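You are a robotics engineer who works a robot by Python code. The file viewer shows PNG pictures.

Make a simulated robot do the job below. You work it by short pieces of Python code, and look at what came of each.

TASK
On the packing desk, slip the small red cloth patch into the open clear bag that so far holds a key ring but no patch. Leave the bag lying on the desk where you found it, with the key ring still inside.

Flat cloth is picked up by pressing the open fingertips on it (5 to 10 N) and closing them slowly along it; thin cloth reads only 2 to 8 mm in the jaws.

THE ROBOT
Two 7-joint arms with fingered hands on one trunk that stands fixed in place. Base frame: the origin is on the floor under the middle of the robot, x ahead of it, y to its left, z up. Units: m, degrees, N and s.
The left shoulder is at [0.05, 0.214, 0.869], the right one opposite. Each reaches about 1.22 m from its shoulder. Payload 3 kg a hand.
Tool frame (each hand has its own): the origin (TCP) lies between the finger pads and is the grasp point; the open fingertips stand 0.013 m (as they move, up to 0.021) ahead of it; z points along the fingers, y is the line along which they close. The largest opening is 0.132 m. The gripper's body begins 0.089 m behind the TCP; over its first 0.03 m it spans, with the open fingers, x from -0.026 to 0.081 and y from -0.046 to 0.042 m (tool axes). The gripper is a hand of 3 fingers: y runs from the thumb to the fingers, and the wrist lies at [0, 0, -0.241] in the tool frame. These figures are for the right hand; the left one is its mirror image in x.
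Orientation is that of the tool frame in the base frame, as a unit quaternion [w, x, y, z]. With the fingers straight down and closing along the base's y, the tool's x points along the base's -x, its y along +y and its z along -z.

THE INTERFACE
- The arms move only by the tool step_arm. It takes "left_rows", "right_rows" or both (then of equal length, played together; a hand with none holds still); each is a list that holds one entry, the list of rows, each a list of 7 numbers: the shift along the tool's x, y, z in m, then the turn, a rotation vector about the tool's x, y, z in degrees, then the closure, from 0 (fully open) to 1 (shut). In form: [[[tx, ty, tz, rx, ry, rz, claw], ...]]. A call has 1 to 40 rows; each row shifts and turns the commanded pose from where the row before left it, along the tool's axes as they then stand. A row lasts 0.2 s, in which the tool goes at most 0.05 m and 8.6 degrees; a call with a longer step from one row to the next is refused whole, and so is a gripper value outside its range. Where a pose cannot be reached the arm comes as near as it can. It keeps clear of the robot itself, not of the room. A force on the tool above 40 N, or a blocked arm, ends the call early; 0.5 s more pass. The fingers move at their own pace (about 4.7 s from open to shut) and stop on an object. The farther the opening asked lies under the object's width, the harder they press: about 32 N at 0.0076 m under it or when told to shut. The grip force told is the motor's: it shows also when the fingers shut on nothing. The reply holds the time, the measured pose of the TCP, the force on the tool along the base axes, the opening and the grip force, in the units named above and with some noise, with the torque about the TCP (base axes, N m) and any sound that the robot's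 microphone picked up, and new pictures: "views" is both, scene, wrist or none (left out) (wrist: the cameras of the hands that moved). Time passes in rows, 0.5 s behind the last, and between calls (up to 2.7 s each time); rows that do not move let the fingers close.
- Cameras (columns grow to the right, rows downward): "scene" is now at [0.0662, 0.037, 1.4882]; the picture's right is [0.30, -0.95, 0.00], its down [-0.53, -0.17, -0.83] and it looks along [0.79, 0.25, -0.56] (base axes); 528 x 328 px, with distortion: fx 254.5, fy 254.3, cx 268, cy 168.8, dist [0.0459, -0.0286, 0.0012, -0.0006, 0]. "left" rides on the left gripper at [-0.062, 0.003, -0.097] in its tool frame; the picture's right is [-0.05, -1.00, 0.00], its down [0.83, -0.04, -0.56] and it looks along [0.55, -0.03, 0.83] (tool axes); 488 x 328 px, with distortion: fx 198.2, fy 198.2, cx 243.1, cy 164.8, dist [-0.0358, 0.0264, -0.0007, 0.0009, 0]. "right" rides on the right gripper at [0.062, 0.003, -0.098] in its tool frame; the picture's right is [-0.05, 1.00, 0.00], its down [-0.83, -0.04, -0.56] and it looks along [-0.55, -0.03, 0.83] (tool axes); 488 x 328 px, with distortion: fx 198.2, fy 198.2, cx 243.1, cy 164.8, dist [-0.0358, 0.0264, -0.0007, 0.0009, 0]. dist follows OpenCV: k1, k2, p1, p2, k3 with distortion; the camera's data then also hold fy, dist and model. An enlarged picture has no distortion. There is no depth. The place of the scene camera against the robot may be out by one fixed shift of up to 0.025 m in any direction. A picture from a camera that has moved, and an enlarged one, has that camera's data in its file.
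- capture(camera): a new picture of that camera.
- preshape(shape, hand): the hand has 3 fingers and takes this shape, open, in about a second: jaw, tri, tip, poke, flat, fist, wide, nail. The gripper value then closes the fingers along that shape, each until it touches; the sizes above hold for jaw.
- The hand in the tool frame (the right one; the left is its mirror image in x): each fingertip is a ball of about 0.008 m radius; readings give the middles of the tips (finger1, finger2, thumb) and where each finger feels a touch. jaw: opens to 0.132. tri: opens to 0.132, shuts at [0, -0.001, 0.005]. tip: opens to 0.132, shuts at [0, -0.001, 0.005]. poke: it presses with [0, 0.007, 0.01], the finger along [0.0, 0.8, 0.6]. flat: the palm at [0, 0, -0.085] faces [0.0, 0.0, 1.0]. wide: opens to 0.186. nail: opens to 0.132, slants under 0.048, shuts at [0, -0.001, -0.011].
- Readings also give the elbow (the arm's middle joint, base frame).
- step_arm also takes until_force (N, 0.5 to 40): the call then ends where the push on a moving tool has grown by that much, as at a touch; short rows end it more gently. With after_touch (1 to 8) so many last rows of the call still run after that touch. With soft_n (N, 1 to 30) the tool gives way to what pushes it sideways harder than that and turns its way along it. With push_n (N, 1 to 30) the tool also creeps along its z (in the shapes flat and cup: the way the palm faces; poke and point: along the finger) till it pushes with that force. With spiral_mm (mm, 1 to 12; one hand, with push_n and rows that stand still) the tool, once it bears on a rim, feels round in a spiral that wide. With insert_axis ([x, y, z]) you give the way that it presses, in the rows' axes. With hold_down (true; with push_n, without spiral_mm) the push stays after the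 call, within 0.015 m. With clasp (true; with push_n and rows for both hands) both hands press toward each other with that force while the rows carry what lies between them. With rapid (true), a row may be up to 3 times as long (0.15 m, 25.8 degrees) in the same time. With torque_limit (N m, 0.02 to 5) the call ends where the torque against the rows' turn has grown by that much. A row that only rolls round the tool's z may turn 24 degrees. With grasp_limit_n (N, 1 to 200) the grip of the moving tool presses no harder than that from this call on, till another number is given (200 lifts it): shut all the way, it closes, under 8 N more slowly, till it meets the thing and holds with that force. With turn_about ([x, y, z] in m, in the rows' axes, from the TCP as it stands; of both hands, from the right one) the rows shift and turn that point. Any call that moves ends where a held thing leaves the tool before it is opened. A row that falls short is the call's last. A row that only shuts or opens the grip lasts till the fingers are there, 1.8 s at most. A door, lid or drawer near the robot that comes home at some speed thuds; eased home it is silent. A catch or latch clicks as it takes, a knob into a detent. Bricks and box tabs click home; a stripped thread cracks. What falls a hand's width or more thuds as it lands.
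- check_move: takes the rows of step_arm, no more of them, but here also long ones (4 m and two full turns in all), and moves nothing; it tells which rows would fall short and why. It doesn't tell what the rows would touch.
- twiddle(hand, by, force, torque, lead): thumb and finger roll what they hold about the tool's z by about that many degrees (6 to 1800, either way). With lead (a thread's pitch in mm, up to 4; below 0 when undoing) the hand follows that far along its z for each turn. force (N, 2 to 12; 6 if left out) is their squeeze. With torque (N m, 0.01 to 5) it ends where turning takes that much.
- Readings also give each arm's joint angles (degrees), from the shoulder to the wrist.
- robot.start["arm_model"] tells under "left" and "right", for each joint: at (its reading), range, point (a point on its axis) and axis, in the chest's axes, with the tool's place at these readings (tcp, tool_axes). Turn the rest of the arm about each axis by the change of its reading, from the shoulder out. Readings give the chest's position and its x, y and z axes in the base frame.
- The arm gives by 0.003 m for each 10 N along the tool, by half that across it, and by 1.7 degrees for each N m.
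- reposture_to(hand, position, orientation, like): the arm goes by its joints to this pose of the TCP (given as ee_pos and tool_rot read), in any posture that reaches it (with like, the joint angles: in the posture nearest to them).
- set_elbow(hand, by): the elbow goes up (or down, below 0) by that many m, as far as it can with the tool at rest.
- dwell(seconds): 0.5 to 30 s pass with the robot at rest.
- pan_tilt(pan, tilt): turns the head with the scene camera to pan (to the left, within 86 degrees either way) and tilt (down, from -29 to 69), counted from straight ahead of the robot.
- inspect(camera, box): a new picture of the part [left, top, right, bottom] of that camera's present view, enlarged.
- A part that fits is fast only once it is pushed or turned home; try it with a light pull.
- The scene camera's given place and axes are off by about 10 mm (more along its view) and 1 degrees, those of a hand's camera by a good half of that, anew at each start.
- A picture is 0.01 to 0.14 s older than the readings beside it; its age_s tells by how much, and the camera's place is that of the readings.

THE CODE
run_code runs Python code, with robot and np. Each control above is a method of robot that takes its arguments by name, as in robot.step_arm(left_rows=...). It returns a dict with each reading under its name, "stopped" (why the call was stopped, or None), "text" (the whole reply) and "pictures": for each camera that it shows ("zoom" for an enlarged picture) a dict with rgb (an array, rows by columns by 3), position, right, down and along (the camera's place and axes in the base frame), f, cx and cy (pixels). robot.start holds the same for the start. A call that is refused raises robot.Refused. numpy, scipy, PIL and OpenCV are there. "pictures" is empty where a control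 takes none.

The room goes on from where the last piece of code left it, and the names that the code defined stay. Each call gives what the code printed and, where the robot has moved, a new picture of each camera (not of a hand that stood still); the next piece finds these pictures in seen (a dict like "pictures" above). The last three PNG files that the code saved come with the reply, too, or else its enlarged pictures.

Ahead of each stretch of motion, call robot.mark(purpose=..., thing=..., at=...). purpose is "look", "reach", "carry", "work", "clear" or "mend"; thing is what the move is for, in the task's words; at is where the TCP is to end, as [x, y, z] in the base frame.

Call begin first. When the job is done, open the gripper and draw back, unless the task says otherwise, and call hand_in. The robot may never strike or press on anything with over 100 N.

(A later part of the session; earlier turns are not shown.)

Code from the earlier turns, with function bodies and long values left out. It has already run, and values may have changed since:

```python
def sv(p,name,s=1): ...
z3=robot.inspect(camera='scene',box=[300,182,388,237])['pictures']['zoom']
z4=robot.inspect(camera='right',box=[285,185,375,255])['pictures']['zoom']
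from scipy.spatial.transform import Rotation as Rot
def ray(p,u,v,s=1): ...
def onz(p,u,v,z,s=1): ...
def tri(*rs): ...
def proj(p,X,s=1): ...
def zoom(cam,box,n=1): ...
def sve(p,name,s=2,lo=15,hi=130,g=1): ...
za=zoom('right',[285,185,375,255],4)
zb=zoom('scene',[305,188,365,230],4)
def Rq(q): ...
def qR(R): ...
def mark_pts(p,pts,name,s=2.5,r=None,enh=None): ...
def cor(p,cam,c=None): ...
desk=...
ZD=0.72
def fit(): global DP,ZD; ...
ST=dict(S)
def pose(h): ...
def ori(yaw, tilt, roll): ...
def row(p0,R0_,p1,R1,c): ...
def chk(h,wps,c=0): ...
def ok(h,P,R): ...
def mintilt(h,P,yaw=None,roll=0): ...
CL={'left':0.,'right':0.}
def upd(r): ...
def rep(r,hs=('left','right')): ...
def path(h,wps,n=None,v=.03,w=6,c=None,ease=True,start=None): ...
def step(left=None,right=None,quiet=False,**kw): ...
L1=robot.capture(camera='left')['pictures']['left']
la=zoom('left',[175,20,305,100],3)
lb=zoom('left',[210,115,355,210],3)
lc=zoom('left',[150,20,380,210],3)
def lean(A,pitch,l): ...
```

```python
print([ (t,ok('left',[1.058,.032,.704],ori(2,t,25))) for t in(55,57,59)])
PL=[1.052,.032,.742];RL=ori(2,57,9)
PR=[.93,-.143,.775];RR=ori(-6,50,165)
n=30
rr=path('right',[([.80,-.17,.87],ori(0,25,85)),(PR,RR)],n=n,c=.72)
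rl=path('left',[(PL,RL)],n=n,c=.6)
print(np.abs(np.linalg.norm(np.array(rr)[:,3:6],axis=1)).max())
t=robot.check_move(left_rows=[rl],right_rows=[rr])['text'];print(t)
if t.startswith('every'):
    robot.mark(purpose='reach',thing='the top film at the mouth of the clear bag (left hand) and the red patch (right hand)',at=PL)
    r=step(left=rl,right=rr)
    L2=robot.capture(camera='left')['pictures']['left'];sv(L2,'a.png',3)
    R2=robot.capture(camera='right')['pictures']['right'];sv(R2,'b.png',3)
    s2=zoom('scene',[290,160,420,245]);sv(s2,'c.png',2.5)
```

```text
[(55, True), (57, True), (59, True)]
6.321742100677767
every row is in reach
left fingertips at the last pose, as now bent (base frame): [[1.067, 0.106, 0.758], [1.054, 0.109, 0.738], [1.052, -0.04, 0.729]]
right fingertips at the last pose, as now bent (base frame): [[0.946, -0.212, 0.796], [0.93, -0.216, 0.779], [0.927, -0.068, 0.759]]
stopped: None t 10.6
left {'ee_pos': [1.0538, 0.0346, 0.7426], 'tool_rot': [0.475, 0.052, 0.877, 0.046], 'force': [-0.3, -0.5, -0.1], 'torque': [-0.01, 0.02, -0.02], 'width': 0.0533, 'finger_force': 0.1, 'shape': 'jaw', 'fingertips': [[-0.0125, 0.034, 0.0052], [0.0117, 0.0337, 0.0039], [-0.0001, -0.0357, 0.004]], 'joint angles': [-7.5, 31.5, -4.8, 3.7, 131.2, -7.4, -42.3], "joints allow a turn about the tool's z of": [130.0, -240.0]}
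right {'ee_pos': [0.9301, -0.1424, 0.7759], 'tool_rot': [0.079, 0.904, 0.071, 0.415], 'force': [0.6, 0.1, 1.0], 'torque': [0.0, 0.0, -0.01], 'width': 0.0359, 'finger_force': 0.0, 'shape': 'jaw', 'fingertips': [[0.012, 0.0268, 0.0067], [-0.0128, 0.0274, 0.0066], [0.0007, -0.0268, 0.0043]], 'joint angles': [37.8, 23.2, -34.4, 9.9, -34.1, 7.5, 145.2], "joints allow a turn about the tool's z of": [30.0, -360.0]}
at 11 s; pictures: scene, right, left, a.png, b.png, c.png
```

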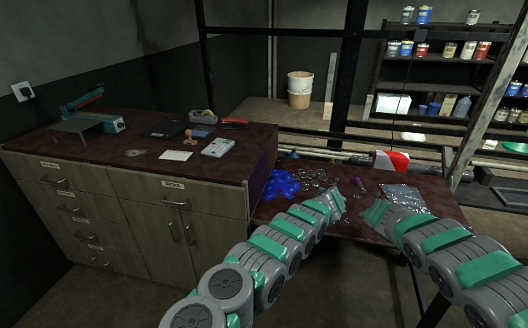

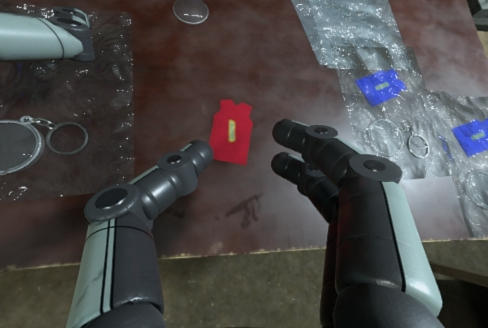

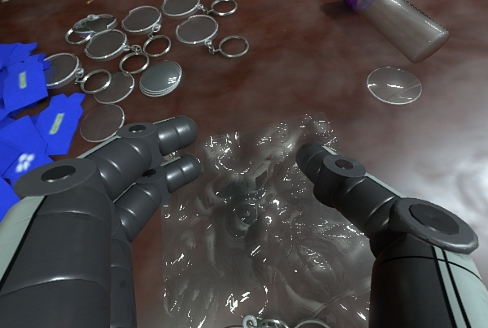

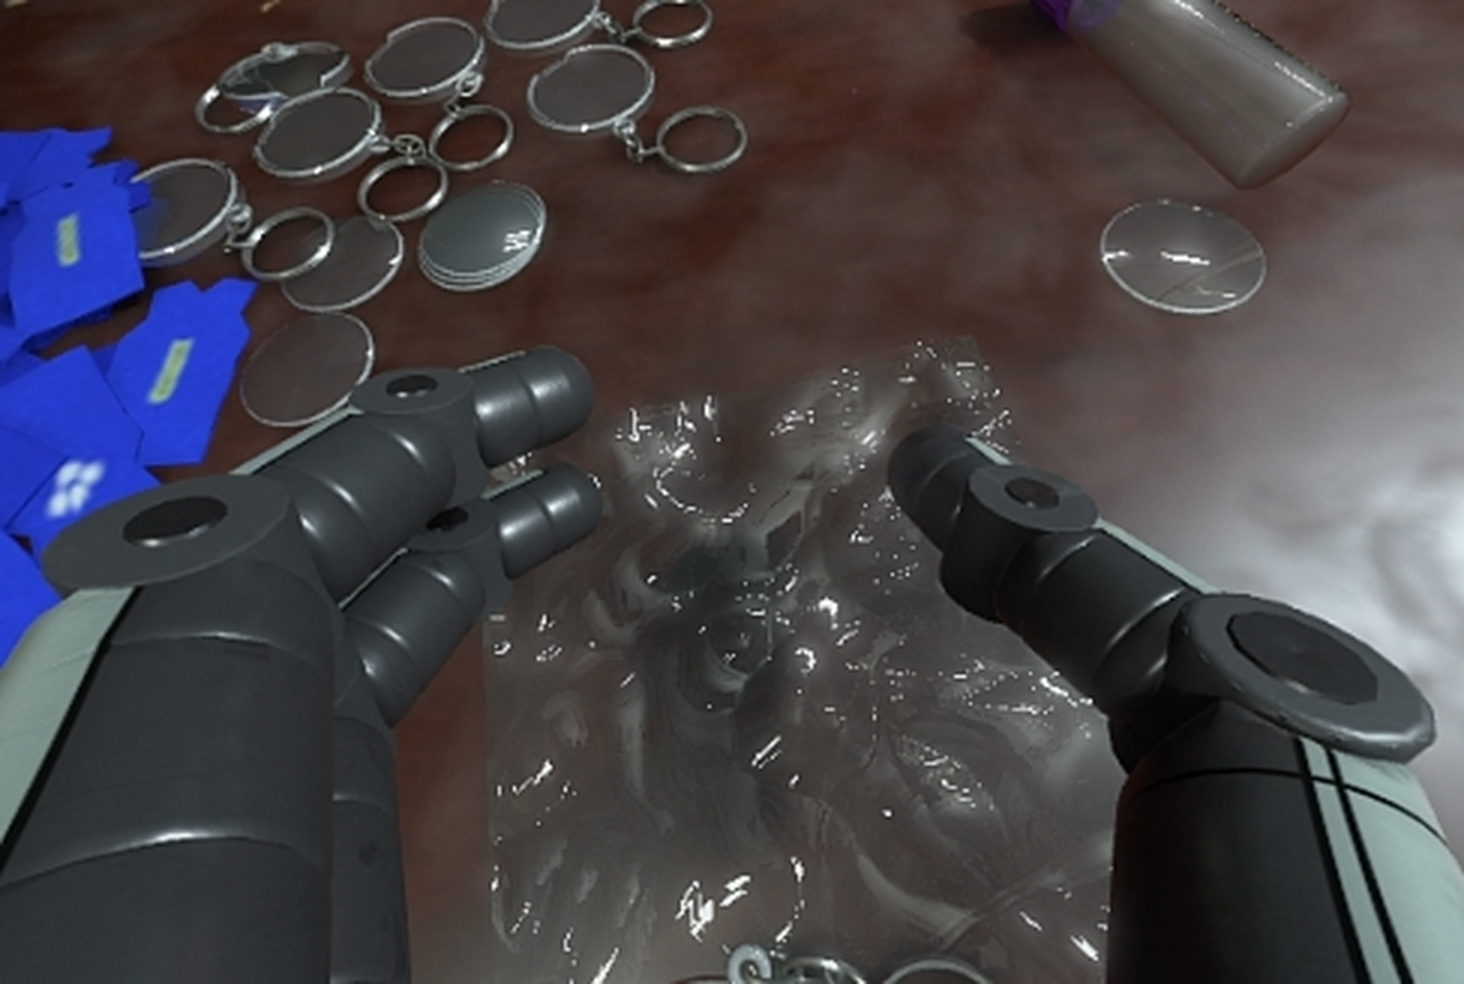

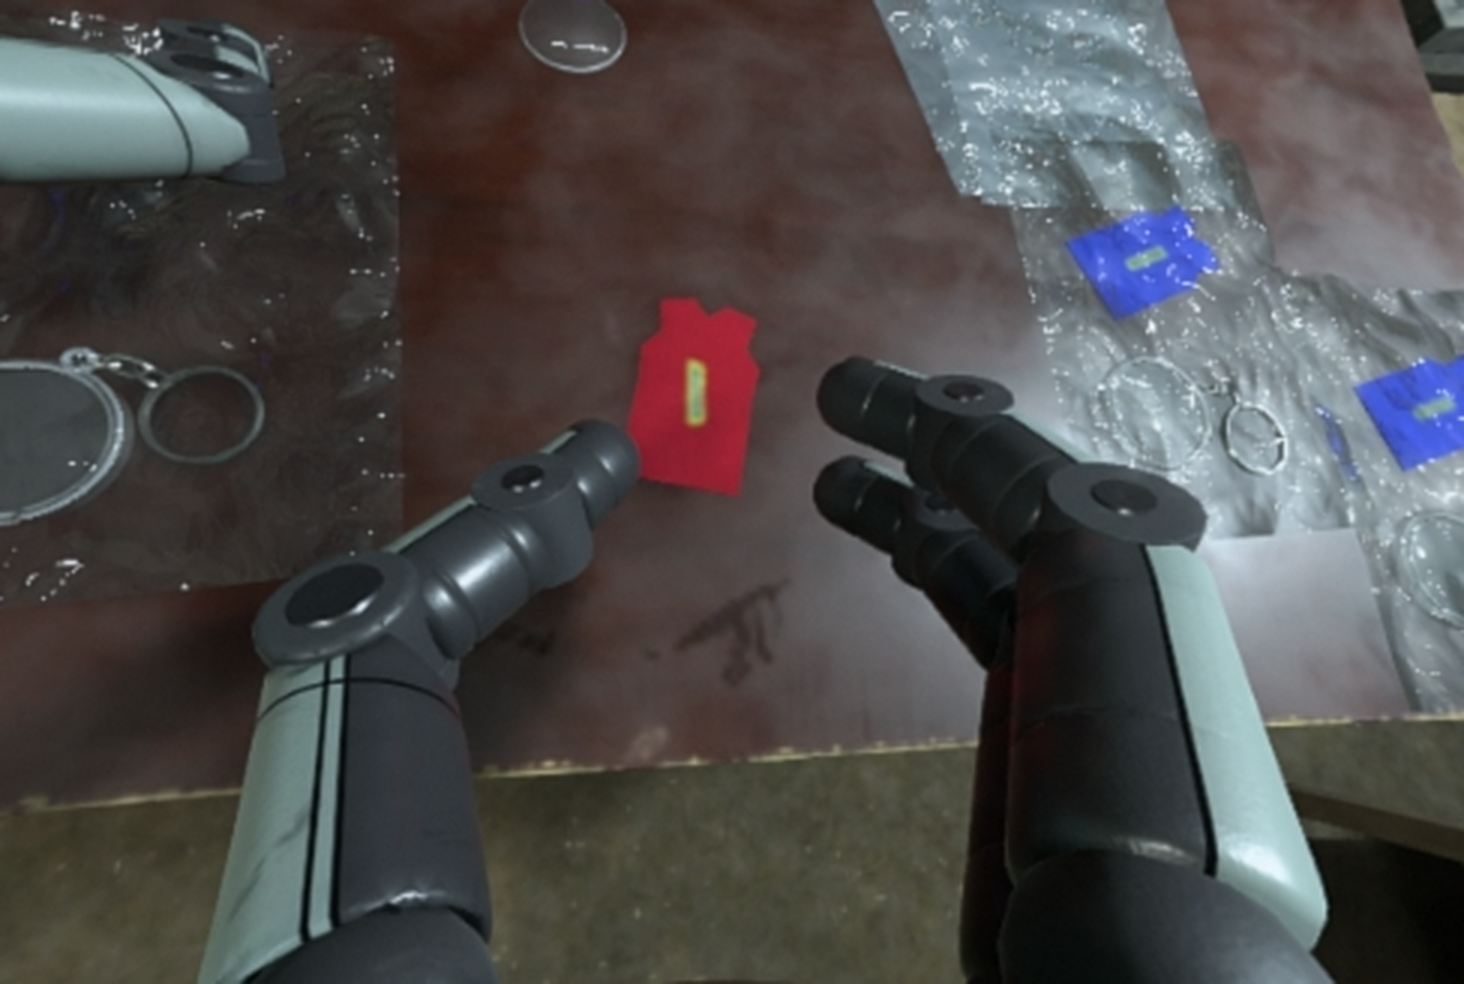

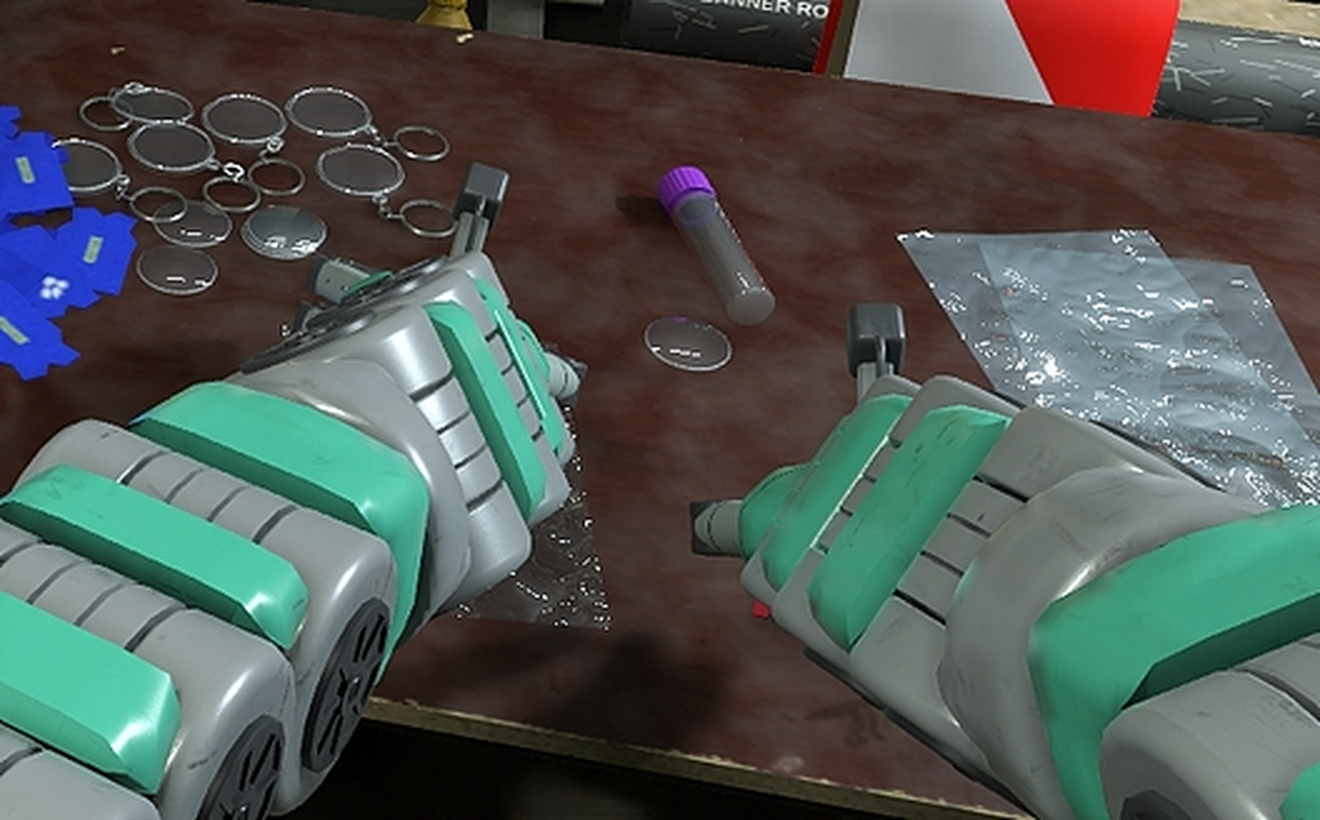

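```python
desk[5].append(('right',R2,3,(740,494)));desk[6].append(('right',R2,3,(662,299)));desk[7].append(('right',R2,3,(757,321)))
desk[1].append(('right',R2,3,(201,414)));desk[8].append(('right',R2,3,(573,31)));desk[8].append(('left',L2,3,(1183,255)));desk[10].append(('left',L2,3,(702,139)))
desk[14].append(('left',L2,3,(307,368)));desk[12].append(('right',R2,3,(648,744)))
fit()
le=zoom('left',[170,95,350,185],3);sve(le,'a.png',3,20,130)
re_=zoom('right',[0,0,150,100],3);sve(re_,'b.png',3,10,110)
def tipsW(h):
    p,R=pose(h);return [p+R@np.array(t) for t in ST[h+'_fingertips']]
tw=tipsW('left');print(tw)
mark_pts(cor(L2,'left'),tw+[np.r_[t[:2],ZD] for t in tw[1:]],'c.png',3,r=.008)
print(onz(cor(L2,'left'),972,336,.708,3),onz(cor(L2,'left'),745,393,ZD+.002,3))
```

```text
cost 26.849437884102002 zd 0.699160950963855 +- 0.0014585523538447529 maxres 2.716369764478016
scene [ 0.0174 -0.012   0.0194] [ 0.3422 -0.2579  0.0535]
right [-0.0009 -0.     -0.0016] [-0.9904  0.5204 -0.1205]
left [-0.0035  0.0006  0.0136] [ 0.1324 -0.2514 -0.131 ]
[[ 0.9195 -0.06  ]
 [ 0.959   0.0045]
 [ 0.9473  0.0445]
 [ 0.9723  0.0264]
 [ 0.9504 -0.1187]
 [ 0.9457 -0.1585]
 [ 1.0159 -0.1289]
 [ 1.0115 -0.1636]
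 [ 1.1324 -0.0866]
 [ 1.2592 -0.1888]
 [ 1.2002  0.0485]
 [ 1.2685  0.0603]
 [ 0.8671 -0.1334]
 [ 0.8941  0.0725]
 [ 1.1161  0.1674]
 [ 0.8148  0.3509]
 [ 0.8697  0.3052]]
[array([1.0666, 0.0667, 0.7546]), array([1.0523, 0.0697, 0.7352]), array([ 1.0555, -0.0006,  0.7359])]
[ 1.1043 -0.0219  0.708 ] [1.096  0.036  0.7012]
at 11 s; pictures: a.png, b.png, c.png
```

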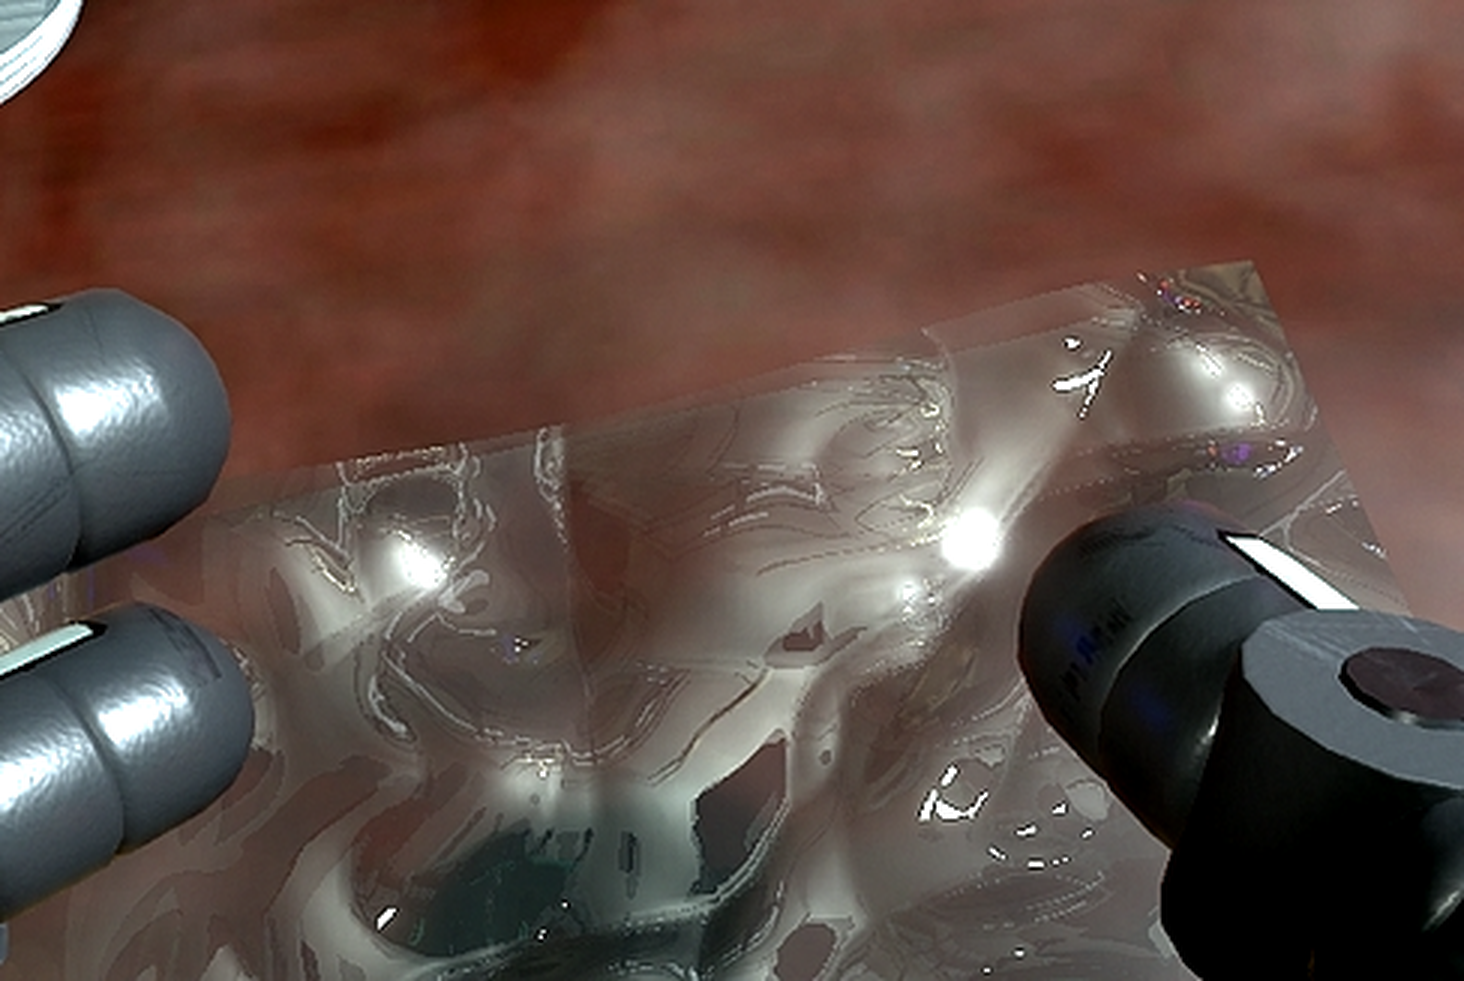

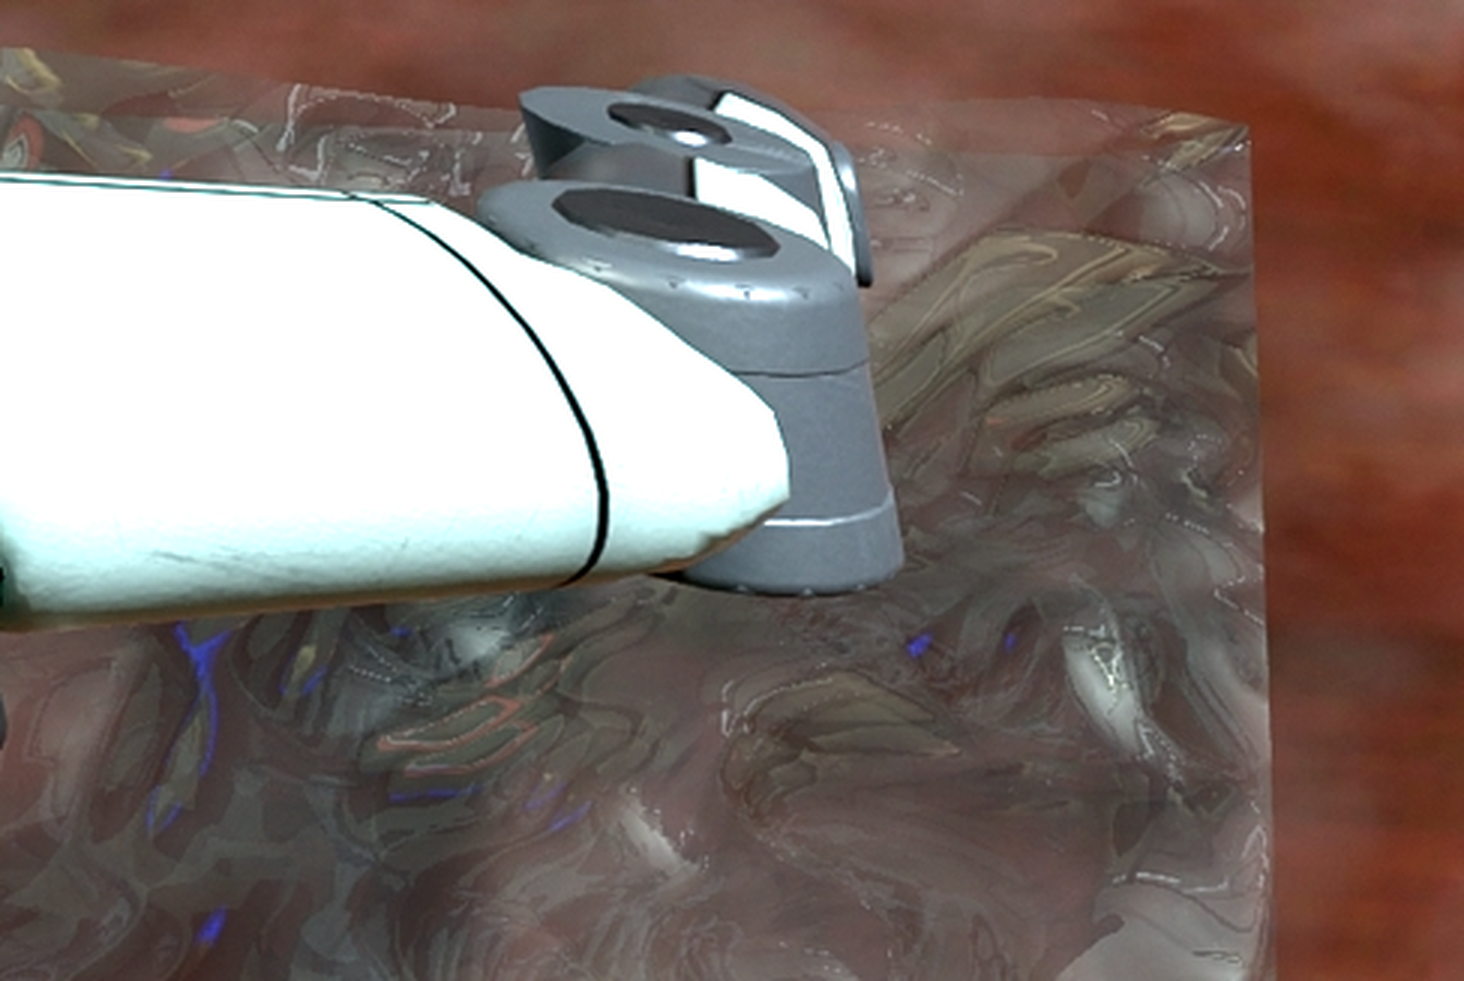

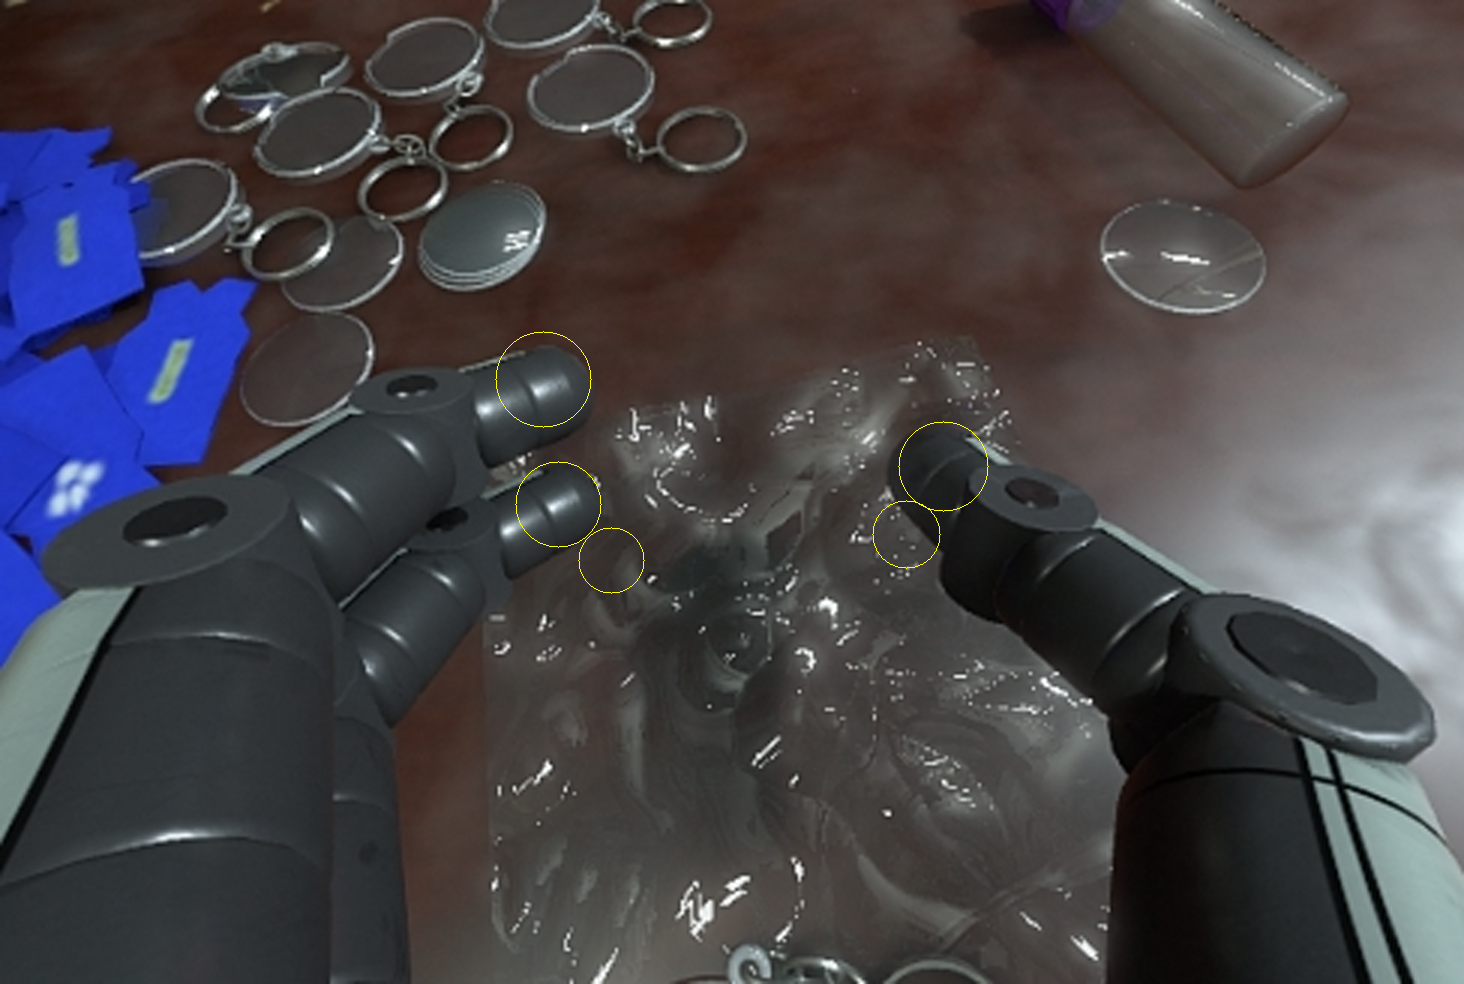

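```python
print([ (x,ok('left',[x,.035,.702],ori(2,58,20))) for x in(1.060,1.063,1.066,1.069)])
RL=ori(2,58,9.7)
rows=path('left',[([1.062,.035,.726],RL)],n=3)
rows+=path('left',[([1.062,.035,.708],RL)],n=12,ease=False,start=(np.array([1.062,.035,.726]),RL))
t=robot.check_move(left_rows=[rows])['text'];print(t)
if t.startswith('every'):
    robot.mark(purpose='reach',thing='the top film at the mouth of the clear bag',at=[1.062,.035,.715])
    r=step(left=rows,until_force=3);print(r['text']);print(tipsW('left'))
    L3=robot.capture(camera='left')['pictures']['left'];sv(L3,'a.png',3)
```

```text
[(1.06, True), (1.063, True), (1.066, True), (1.069, True)]
every row is in reach
left fingertips at the last pose, as now bent (base frame): [[1.073, 0.067, 0.718], [1.06, 0.07, 0.698], [1.062, -0.001, 0.698]]
stopped: stopped in row 10 (left hand): the force on the tool changed by as much as was asked; the commanded pose now lies on the row's line, as far along as the tool got t 13.3
left {'ee_pos': [1.0607, 0.0346, 0.7175], 'tool_rot': [0.484, 0.058, 0.872, 0.049], 'force': [-0.1, -0.2, 0.7], 'torque': [-0.04, -0.02, 0.01], 'width': 0.0531, 'finger_force': 0.1, 'shape': 'jaw', 'fingertips': [[-0.0125, 0.034, 0.0052], [0.0117, 0.0337, 0.0039], [0.0002, -0.0357, 0.0046]], 'touch': [None, None, [0.005, -0.0387, 0.014]], 'joint angles': [-7.1, 34.0, -5.0, 1.0, 133.6, -7.9, -47.3], "joints allow a turn about the tool's z of": [120.0, -230.0]}
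clock: 13.3
left_ee_pos: [1.0607, 0.0346, 0.7175]
left_tool_rot: [0.484, 0.058, 0.872, 0.049]
left_force: [-0.1, -0.2, 0.7]
left_torque: [-0.04, -0.02, 0.01]
left_width: 0.0531
left_finger_force: 0.1
left_shape: jaw
left_fingertips: [[-0.0125, 0.034, 0.0052], [0.0117, 0.0337, 0.0039], [0.0002, -0.0357, 0.0046]]
left_touch: [-, -, [0.005, -0.0387, 0.014]]
left_joint angles: [-7.1, 34.0, -5.0, 1.0, 133.6, -7.9, -47.3]
left_elbow: [0.5897, 0.0874, 0.9456]
right_ee_pos: [0.9301, -0.1423, 0.776]
right_tool_rot: [0.079, 0.903, 0.072, 0.416]
right_force: [-0.6, -0.3, -0.9]
right_torque: [-0.01, -0.01, 0.02]
right_width: 0.0359
right_finger_force: 0.1
right_shape: jaw
right_fingertips: [[0.012, 0.0268, 0.0067], [-0.0128, 0.0274, 0.0066], [0.0007, -0.0268, 0.0043]]
right_joint angles: [37.8, 23.2, -34.4, 9.9, -34.1, 7.5, 145.2]
right_elbow: [0.5056, -0.1783, 1.0907]
left joints allow a turn about the tool's z of: [120.0, -230.0]
chest position: [-0.0001, 0.0013, 0.9533]
chest axes: [[1.0, 0.0, 0.0], [0.0, 1.0, 0.0], [0.0, 0.0, 1.0]]
head pan, tilt: [17.7, 33.9]
stopped in row 10 (left hand): the force on the tool changed by as much as was asked; the commanded pose now lies on the row's line, as far along as the tool got
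[array([1.0735, 0.0665, 0.73  ]), array([1.0597, 0.0698, 0.7104]), array([ 1.0626, -0.0005,  0.7099])]
at 13 s; pictures: scene, left, a.png
```

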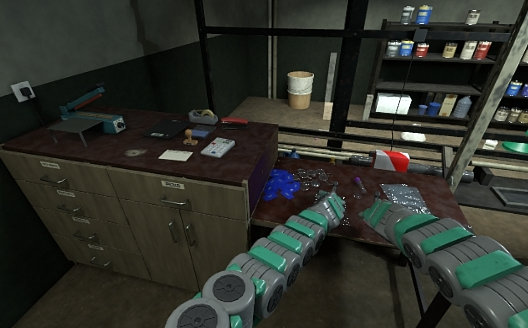

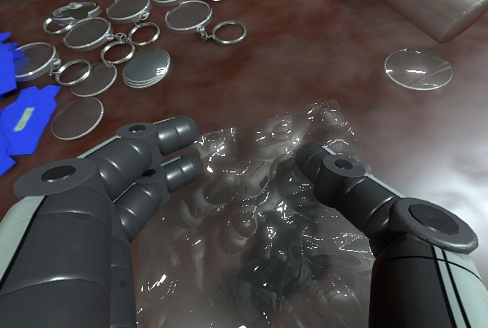

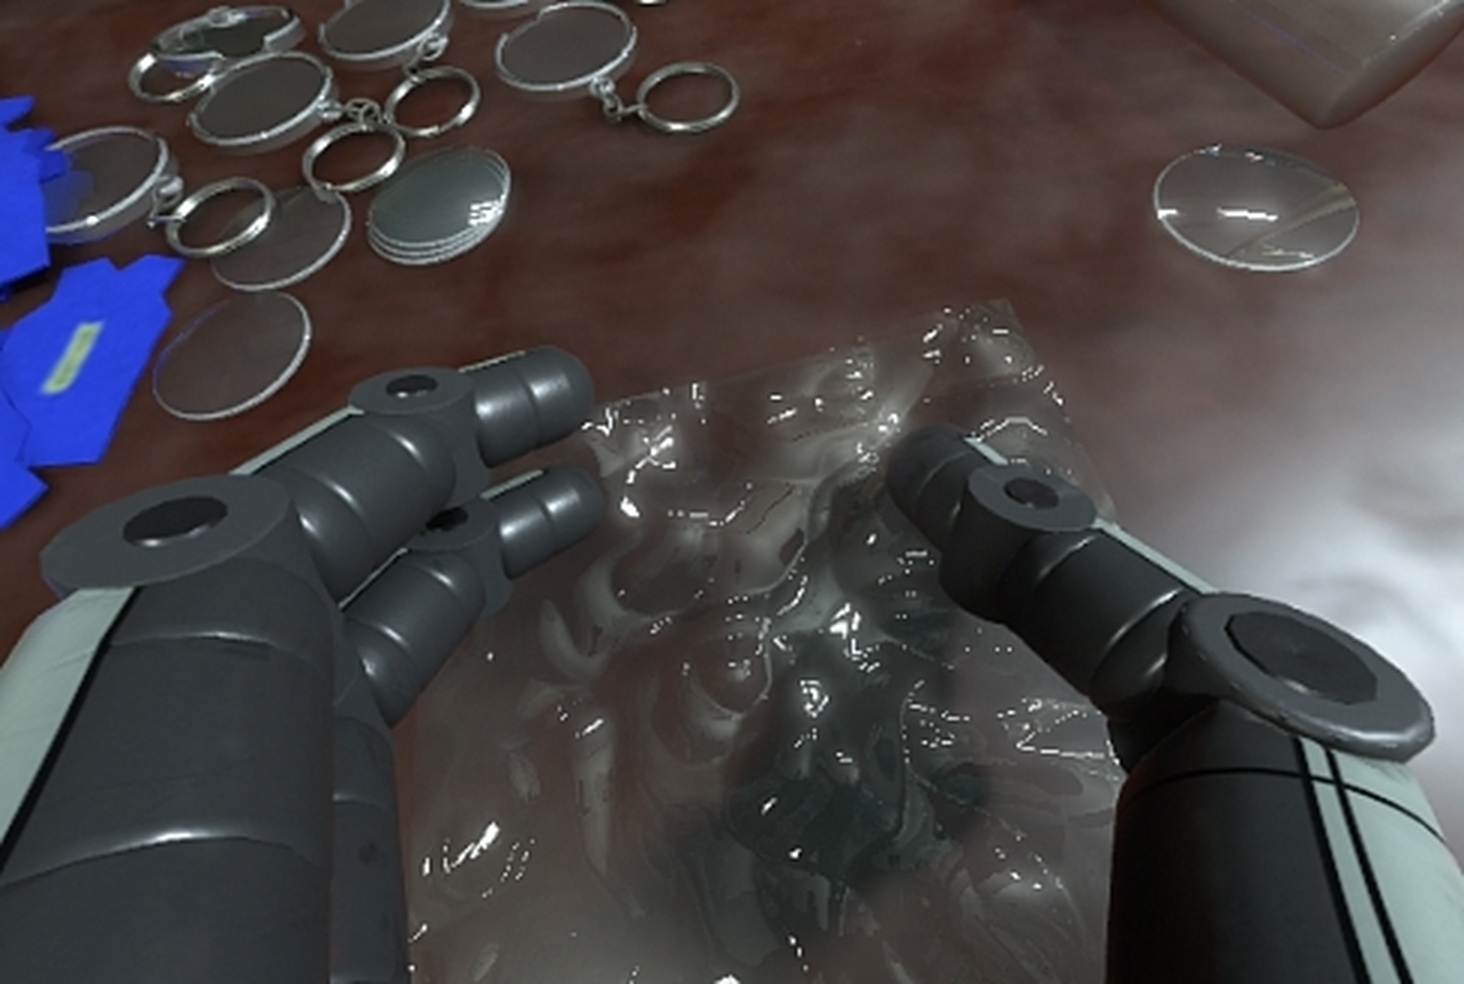

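```python
def wrow(h,dp,rot=(0,0,0),c=None):
    p,R=pose(h);return list(map(float,np.r_[R.T@np.array(dp),rot,CL[h] if c is None else c]))
def still(h,n=1,c=None):return [[0,0,0,0,0,0,CL[h] if c is None else c] for _ in range(n)]
robot.mark(purpose='work',thing='pinch up the top film of the clear bag',at=[1.061,.035,.715])
r=step(left=[wrow('left',[0,0,-.001],(0,0,-.3))]*2+still('left',2));print(tipsW('left'))
```

```text
stopped: None t 14.2
left {'ee_pos': [1.06, 0.0361, 0.7176], 'tool_rot': [0.485, 0.053, 0.871, 0.047], 'force': [-1.7, -0.6, 4.7], 'mean force': [-0.93, -1.03, 4.56], 'torque': [-0.19, 0.0, -0.09], 'width': 0.0522, 'finger_force': 0.1, 'shape': 'jaw', 'fingertips': [[-0.0125, 0.034, 0.0052], [0.0117, 0.0337, 0.0039], [0.0002, -0.0357, 0.0046]], 'touch': [None, None, [0.005, -0.0405, 0.0138]], 'joint angles': [-7.1, 33.9, -5.0, 1.2, 132.4, -7.8, -45.4], "joints allow a turn about the tool's z of": [120.0, -230.0]}
[array([1.0726, 0.0682, 0.7299]), array([1.0588, 0.0712, 0.7102]), array([1.0621, 0.0009, 0.7103])]
at 14 s; pictures: scene
```

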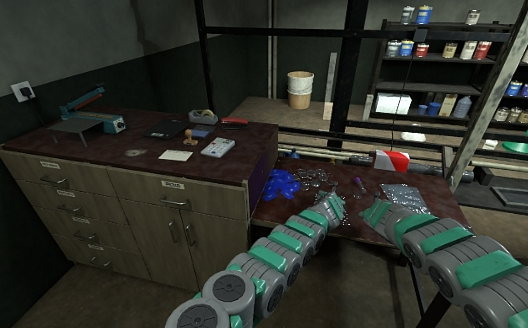

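```python
r=step(left=[wrow('left',[0,0,-.0006],(0,0,-1.0))]*2+still('left',2));print(tipsW('left'))
```

```text
stopped: None t 15.1
left {'ee_pos': [1.0615, 0.0338, 0.717], 'tool_rot': [0.486, 0.038, 0.872, 0.041], 'force': [-0.8, -0.8, 6.6], 'mean force': [-0.77, 0.2, 6.96], 'torque': [0.22, -0.03, 0.04], 'width': 0.0537, 'finger_force': 0.0, 'shape': 'jaw', 'fingertips': [[-0.0125, 0.034, 0.0052], [0.0118, 0.0349, 0.0056], [0.0, -0.0362, 0.0042]], 'touch': [None, [0.0167, 0.0354, 0.0142], None], 'joint angles': [-7.1, 34.3, -5.0, 0.6, 134.1, -8.2, -45.7], "joints allow a turn about the tool's z of": [120.0, -230.0]}
[array([1.0734, 0.0664, 0.7285]), array([1.061 , 0.0699, 0.7079]), array([ 1.0641, -0.002 ,  0.7109])]
at 15 s; pictures: scene, left
```

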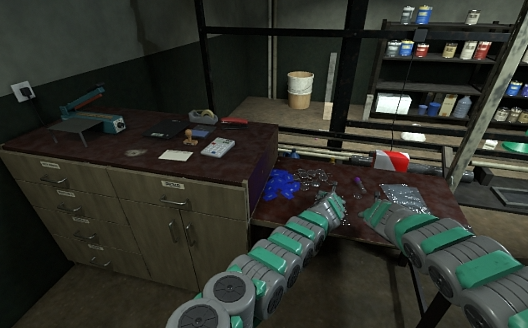

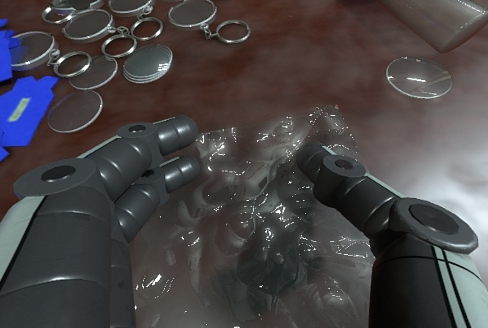

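```python
def ray_tool(p,h,u,v,s,x):
    o,d=ray(cor(p,h),u,v,s);P,R=pose(h);o=R.T@(o-P);d=R.T@d;return o+d*(x-o[0])/d[0]
L4=seen['left']
print('knuckles',ray_tool(L4,'left',1310,668,3,-.014),ray_tool(L4,'left',1033,495,3,-.012))
from scipy.optimize import brentq
def phi_of(d,e=.002,mx=20):return min(mx,np.degrees(brentq(lambda f:.012*np.cos(f)-d*np.sin(f)-e,-.5,1.4)))
def d_of(c):return .149-.132*c
def pinch_pose(h,yaw,tilt,c,phi,dz=0,mid=(0,0),zf=0):
    d=d_of(c);sx=1 if h=='left' else -1
    R=ori(yaw,tilt,phi if h=='left' else 180-phi)
    f=R@np.array([.012*sx,d/2-.0005,.005]);t=R@np.array([0,-d/2-.0005,.004])
    m=(f+t)/2
    return np.array([mid[0]-m[0],mid[1]-m[1],zf+dz-f[2]]),R
def pinch_rows(h,yaw,tilt,c0,phi0,c1,n,off=0,dz=0,mx=20):
    p,R=pinch_pose(h,yaw,tilt,c0,phi0);rows=[]
    for i in range(1,n+1):
        c=c0+(c1-c0)*i/n;ph=phi_of(d_of(c),mx=mx)+off
        p1,R1=pinch_pose(h,yaw,tilt,c,ph,dz*i/n);rows.append(row(p,R,p1,R1,c));p,R=p1,R1
    return rows,ph
rows,PH=pinch_rows('left',2,58,.6,7.1,.70,4)
print(np.array(rows),PH)
r=step(left=rows+still('left',2));print(tipsW('left'))
le=zoom('left',[130,80,390,230],1);sve(le,'a.png',3,20,130)
re_=zoom('right',[0,0,150,100],2);sve(re_,'b.png',3,10,110)
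```

```text
knuckles [-0.014  -0.0476 -0.0491] [-0.012  -0.0355 -0.0181]
[[ 0.0004 -0.0002  0.0003  0.     -0.      1.433   0.625 ]
 [-0.     -0.      0.     -0.     -0.      0.4364  0.65  ]
 [-0.     -0.0001  0.     -0.      0.      0.4829  0.675 ]
 [-0.     -0.0001 -0.      0.      0.      0.5371  0.7   ]] 9.989304727952657
stopped: None t 17.1
left {'ee_pos': [1.0617, 0.035, 0.7173], 'tool_rot': [0.484, 0.056, 0.872, 0.048], 'force': [-0.8, 2.7, 7.3], 'mean force': [-0.03, 2.23, 6.01], 'torque': [-0.2, -0.05, 0.0], 'width': 0.0521, 'finger_force': 0.0, 'shape': 'jaw', 'fingertips': [[-0.0125, 0.034, 0.0052], [0.0118, 0.0349, 0.0056], [-0.0002, -0.0332, 0.0041]], 'touch': [None, None, [0.0049, -0.0373, 0.014]], 'joint angles': [-7.1, 34.1, -4.9, 0.8, 134.3, -8.0, -48.1], "joints allow a turn about the tool's z of": [120.0, -230.0]}
[array([1.0744, 0.067 , 0.7297]), array([1.062 , 0.0714, 0.7093]), array([1.0636, 0.0023, 0.7107])]
at 17 s; pictures: scene, left, a.png, b.png
```

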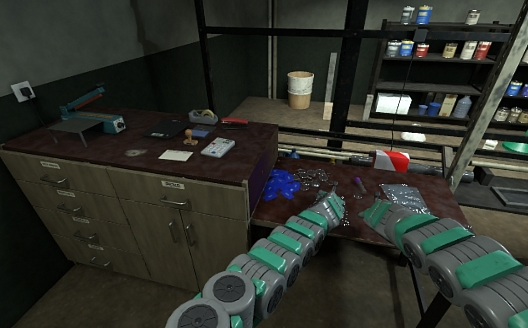

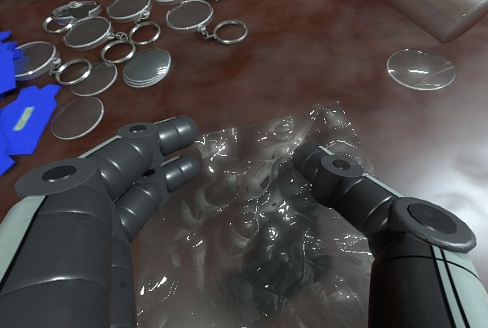

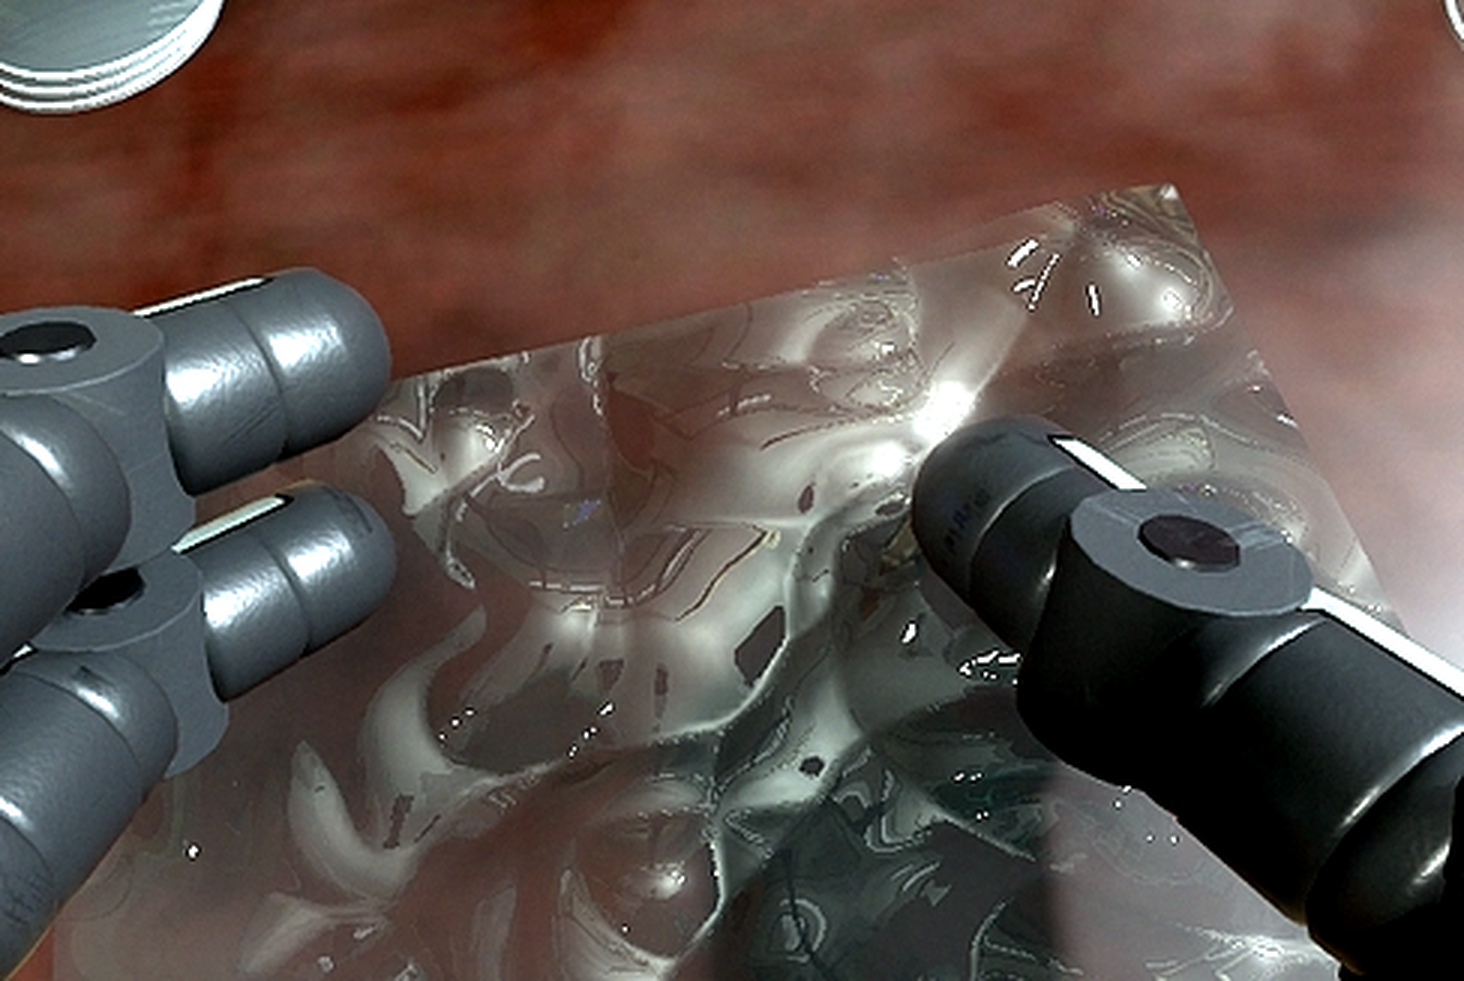

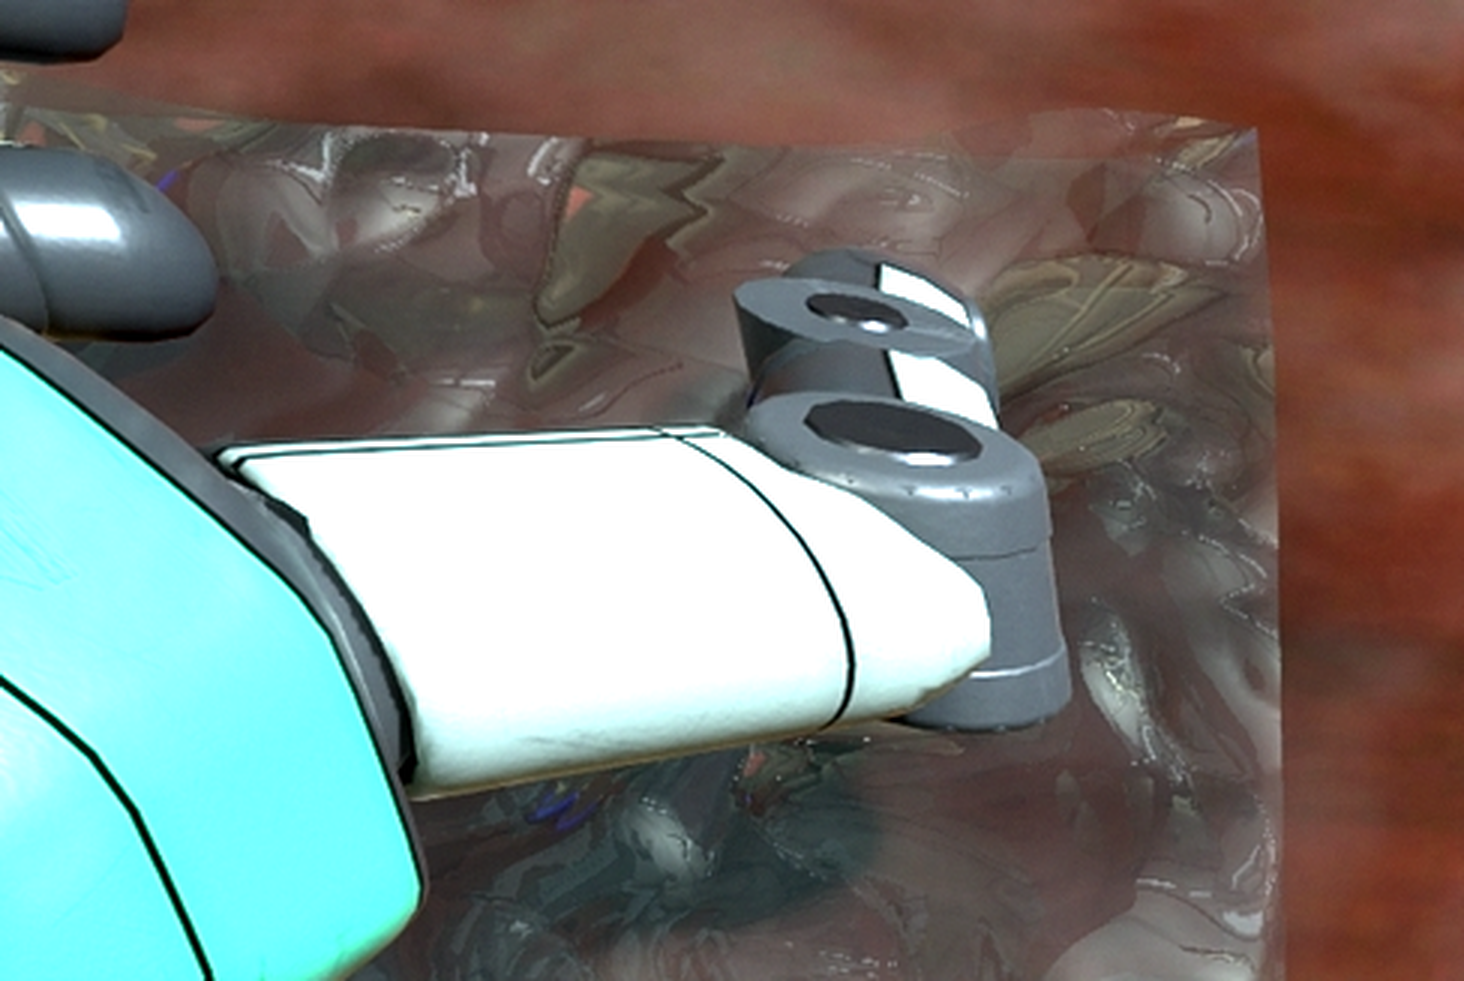

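```python
print(r['text'])
r=upd(robot.dwell(seconds=0.5));rep(r,['left'])
```

```text
clock: 17.1
left_ee_pos: [1.0617, 0.035, 0.7173]
left_tool_rot: [0.484, 0.056, 0.872, 0.048]
left_force: [-0.8, 2.7, 7.3]
left_mean force: [-0.03, 2.23, 6.01]
left_torque: [-0.2, -0.05, 0.0]
left_width: 0.0521
left_finger_force: 0.0
left_shape: jaw
left_fingertips: [[-0.0125, 0.034, 0.0052], [0.0118, 0.0349, 0.0056], [-0.0002, -0.0332, 0.0041]]
left_touch: [-, -, [0.0049, -0.0373, 0.014]]
left_joint angles: [-7.1, 34.1, -4.9, 0.8, 134.3, -8.0, -48.1]
left_elbow: [0.5876, 0.0867, 0.9402]
right_ee_pos: [0.9299, -0.1423, 0.7762]
right_tool_rot: [0.079, 0.904, 0.071, 0.415]
right_force: [1.0, 0.0, 0.3]
right_mean force: [0.1, -0.04, -0.24]
right_torque: [-0.03, -0.01, 0.01]
right_width: 0.0359
right_finger_force: 0.1
right_shape: jaw
right_fingertips: [[0.012, 0.0268, 0.0067], [-0.0128, 0.0274, 0.0066], [0.0007, -0.0268, 0.0043]]
right_joint angles: [37.8, 23.1, -34.4, 9.9, -34.1, 7.5, 145.3]
right_elbow: [0.5099, -0.1748, 1.091]
left joints allow a turn about the tool's z of: [120.0, -230.0]
chest position: [-0.0002, 0.0013, 0.9533]
chest axes: [[1.0, 0.0001, 0.0001], [-0.0001, 1.0, 0.0], [-0.0001, 0.0, 1.0]]
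head pan, tilt: [17.7, 33.9]
stopped: None t 17.6
left {'ee_pos': [1.0617, 0.0351, 0.7175], 'tool_rot': [0.484, 0.057, 0.872, 0.048], 'force': [-0.2, 2.6, 7.4], 'mean force': [-0.44, 2.17, 7.42], 'torque': [-0.26, -0.02, 0.03], 'width': 0.0528, 'finger_force': 0.2, 'shape': 'jaw', 'fingertips': [[-0.0125, 0.034, 0.0052], [0.0118, 0.0349, 0.0056], [-0.0008, -0.0356, 0.0049]], 'touch': [None, None, [0.0047, -0.039, 0.0144]], 'joint angles': [-7.1, 34.1, -4.9, 0.8, 134.3, -8.0, -48.0]}
at 18 s; pictures: scene
```

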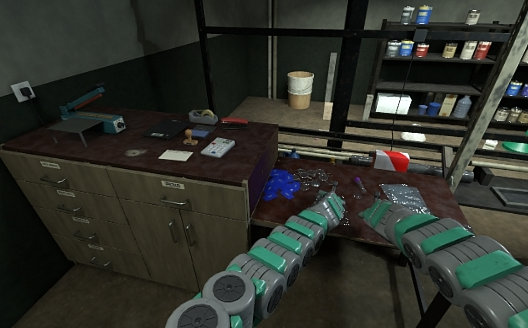

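```python
rows,PH2=pinch_rows('left',2,58,.7,PH,.78,3)
r=step(left=still('left',1)+rows+still('left',2),push_n=3.5);print(tipsW('left'));PH=PH2
le=zoom('left',[130,80,390,230],1);sve(le,'a.png',3,20,130)
```

```text
stopped: None t 19.8
left {'ee_pos': [1.0611, 0.0346, 0.7188], 'tool_rot': [0.483, 0.075, 0.87, 0.056], 'force': [-1.1, 3.3, 10.0], 'mean force': [-0.71, 2.76, 9.61], 'torque': [-0.32, -0.01, -0.02], 'width': 0.0535, 'finger_force': 0.0, 'shape': 'jaw', 'fingertips': [[-0.0125, 0.034, 0.0052], [0.0118, 0.0349, 0.0056], [-0.0008, -0.0356, 0.0049]], 'touch': [None, None, [0.0047, -0.039, 0.0145]], 'joint angles': [-7.1, 33.8, -4.9, 1.3, 133.3, -7.7, -48.9], "joints allow a turn about the tool's z of": [120.0, -230.0]}
[array([1.0746, 0.0658, 0.7323]), array([1.0624, 0.0712, 0.712 ]), array([ 1.063 , -0.0004,  0.7108])]
at 20 s; pictures: scene, left, a.png
```

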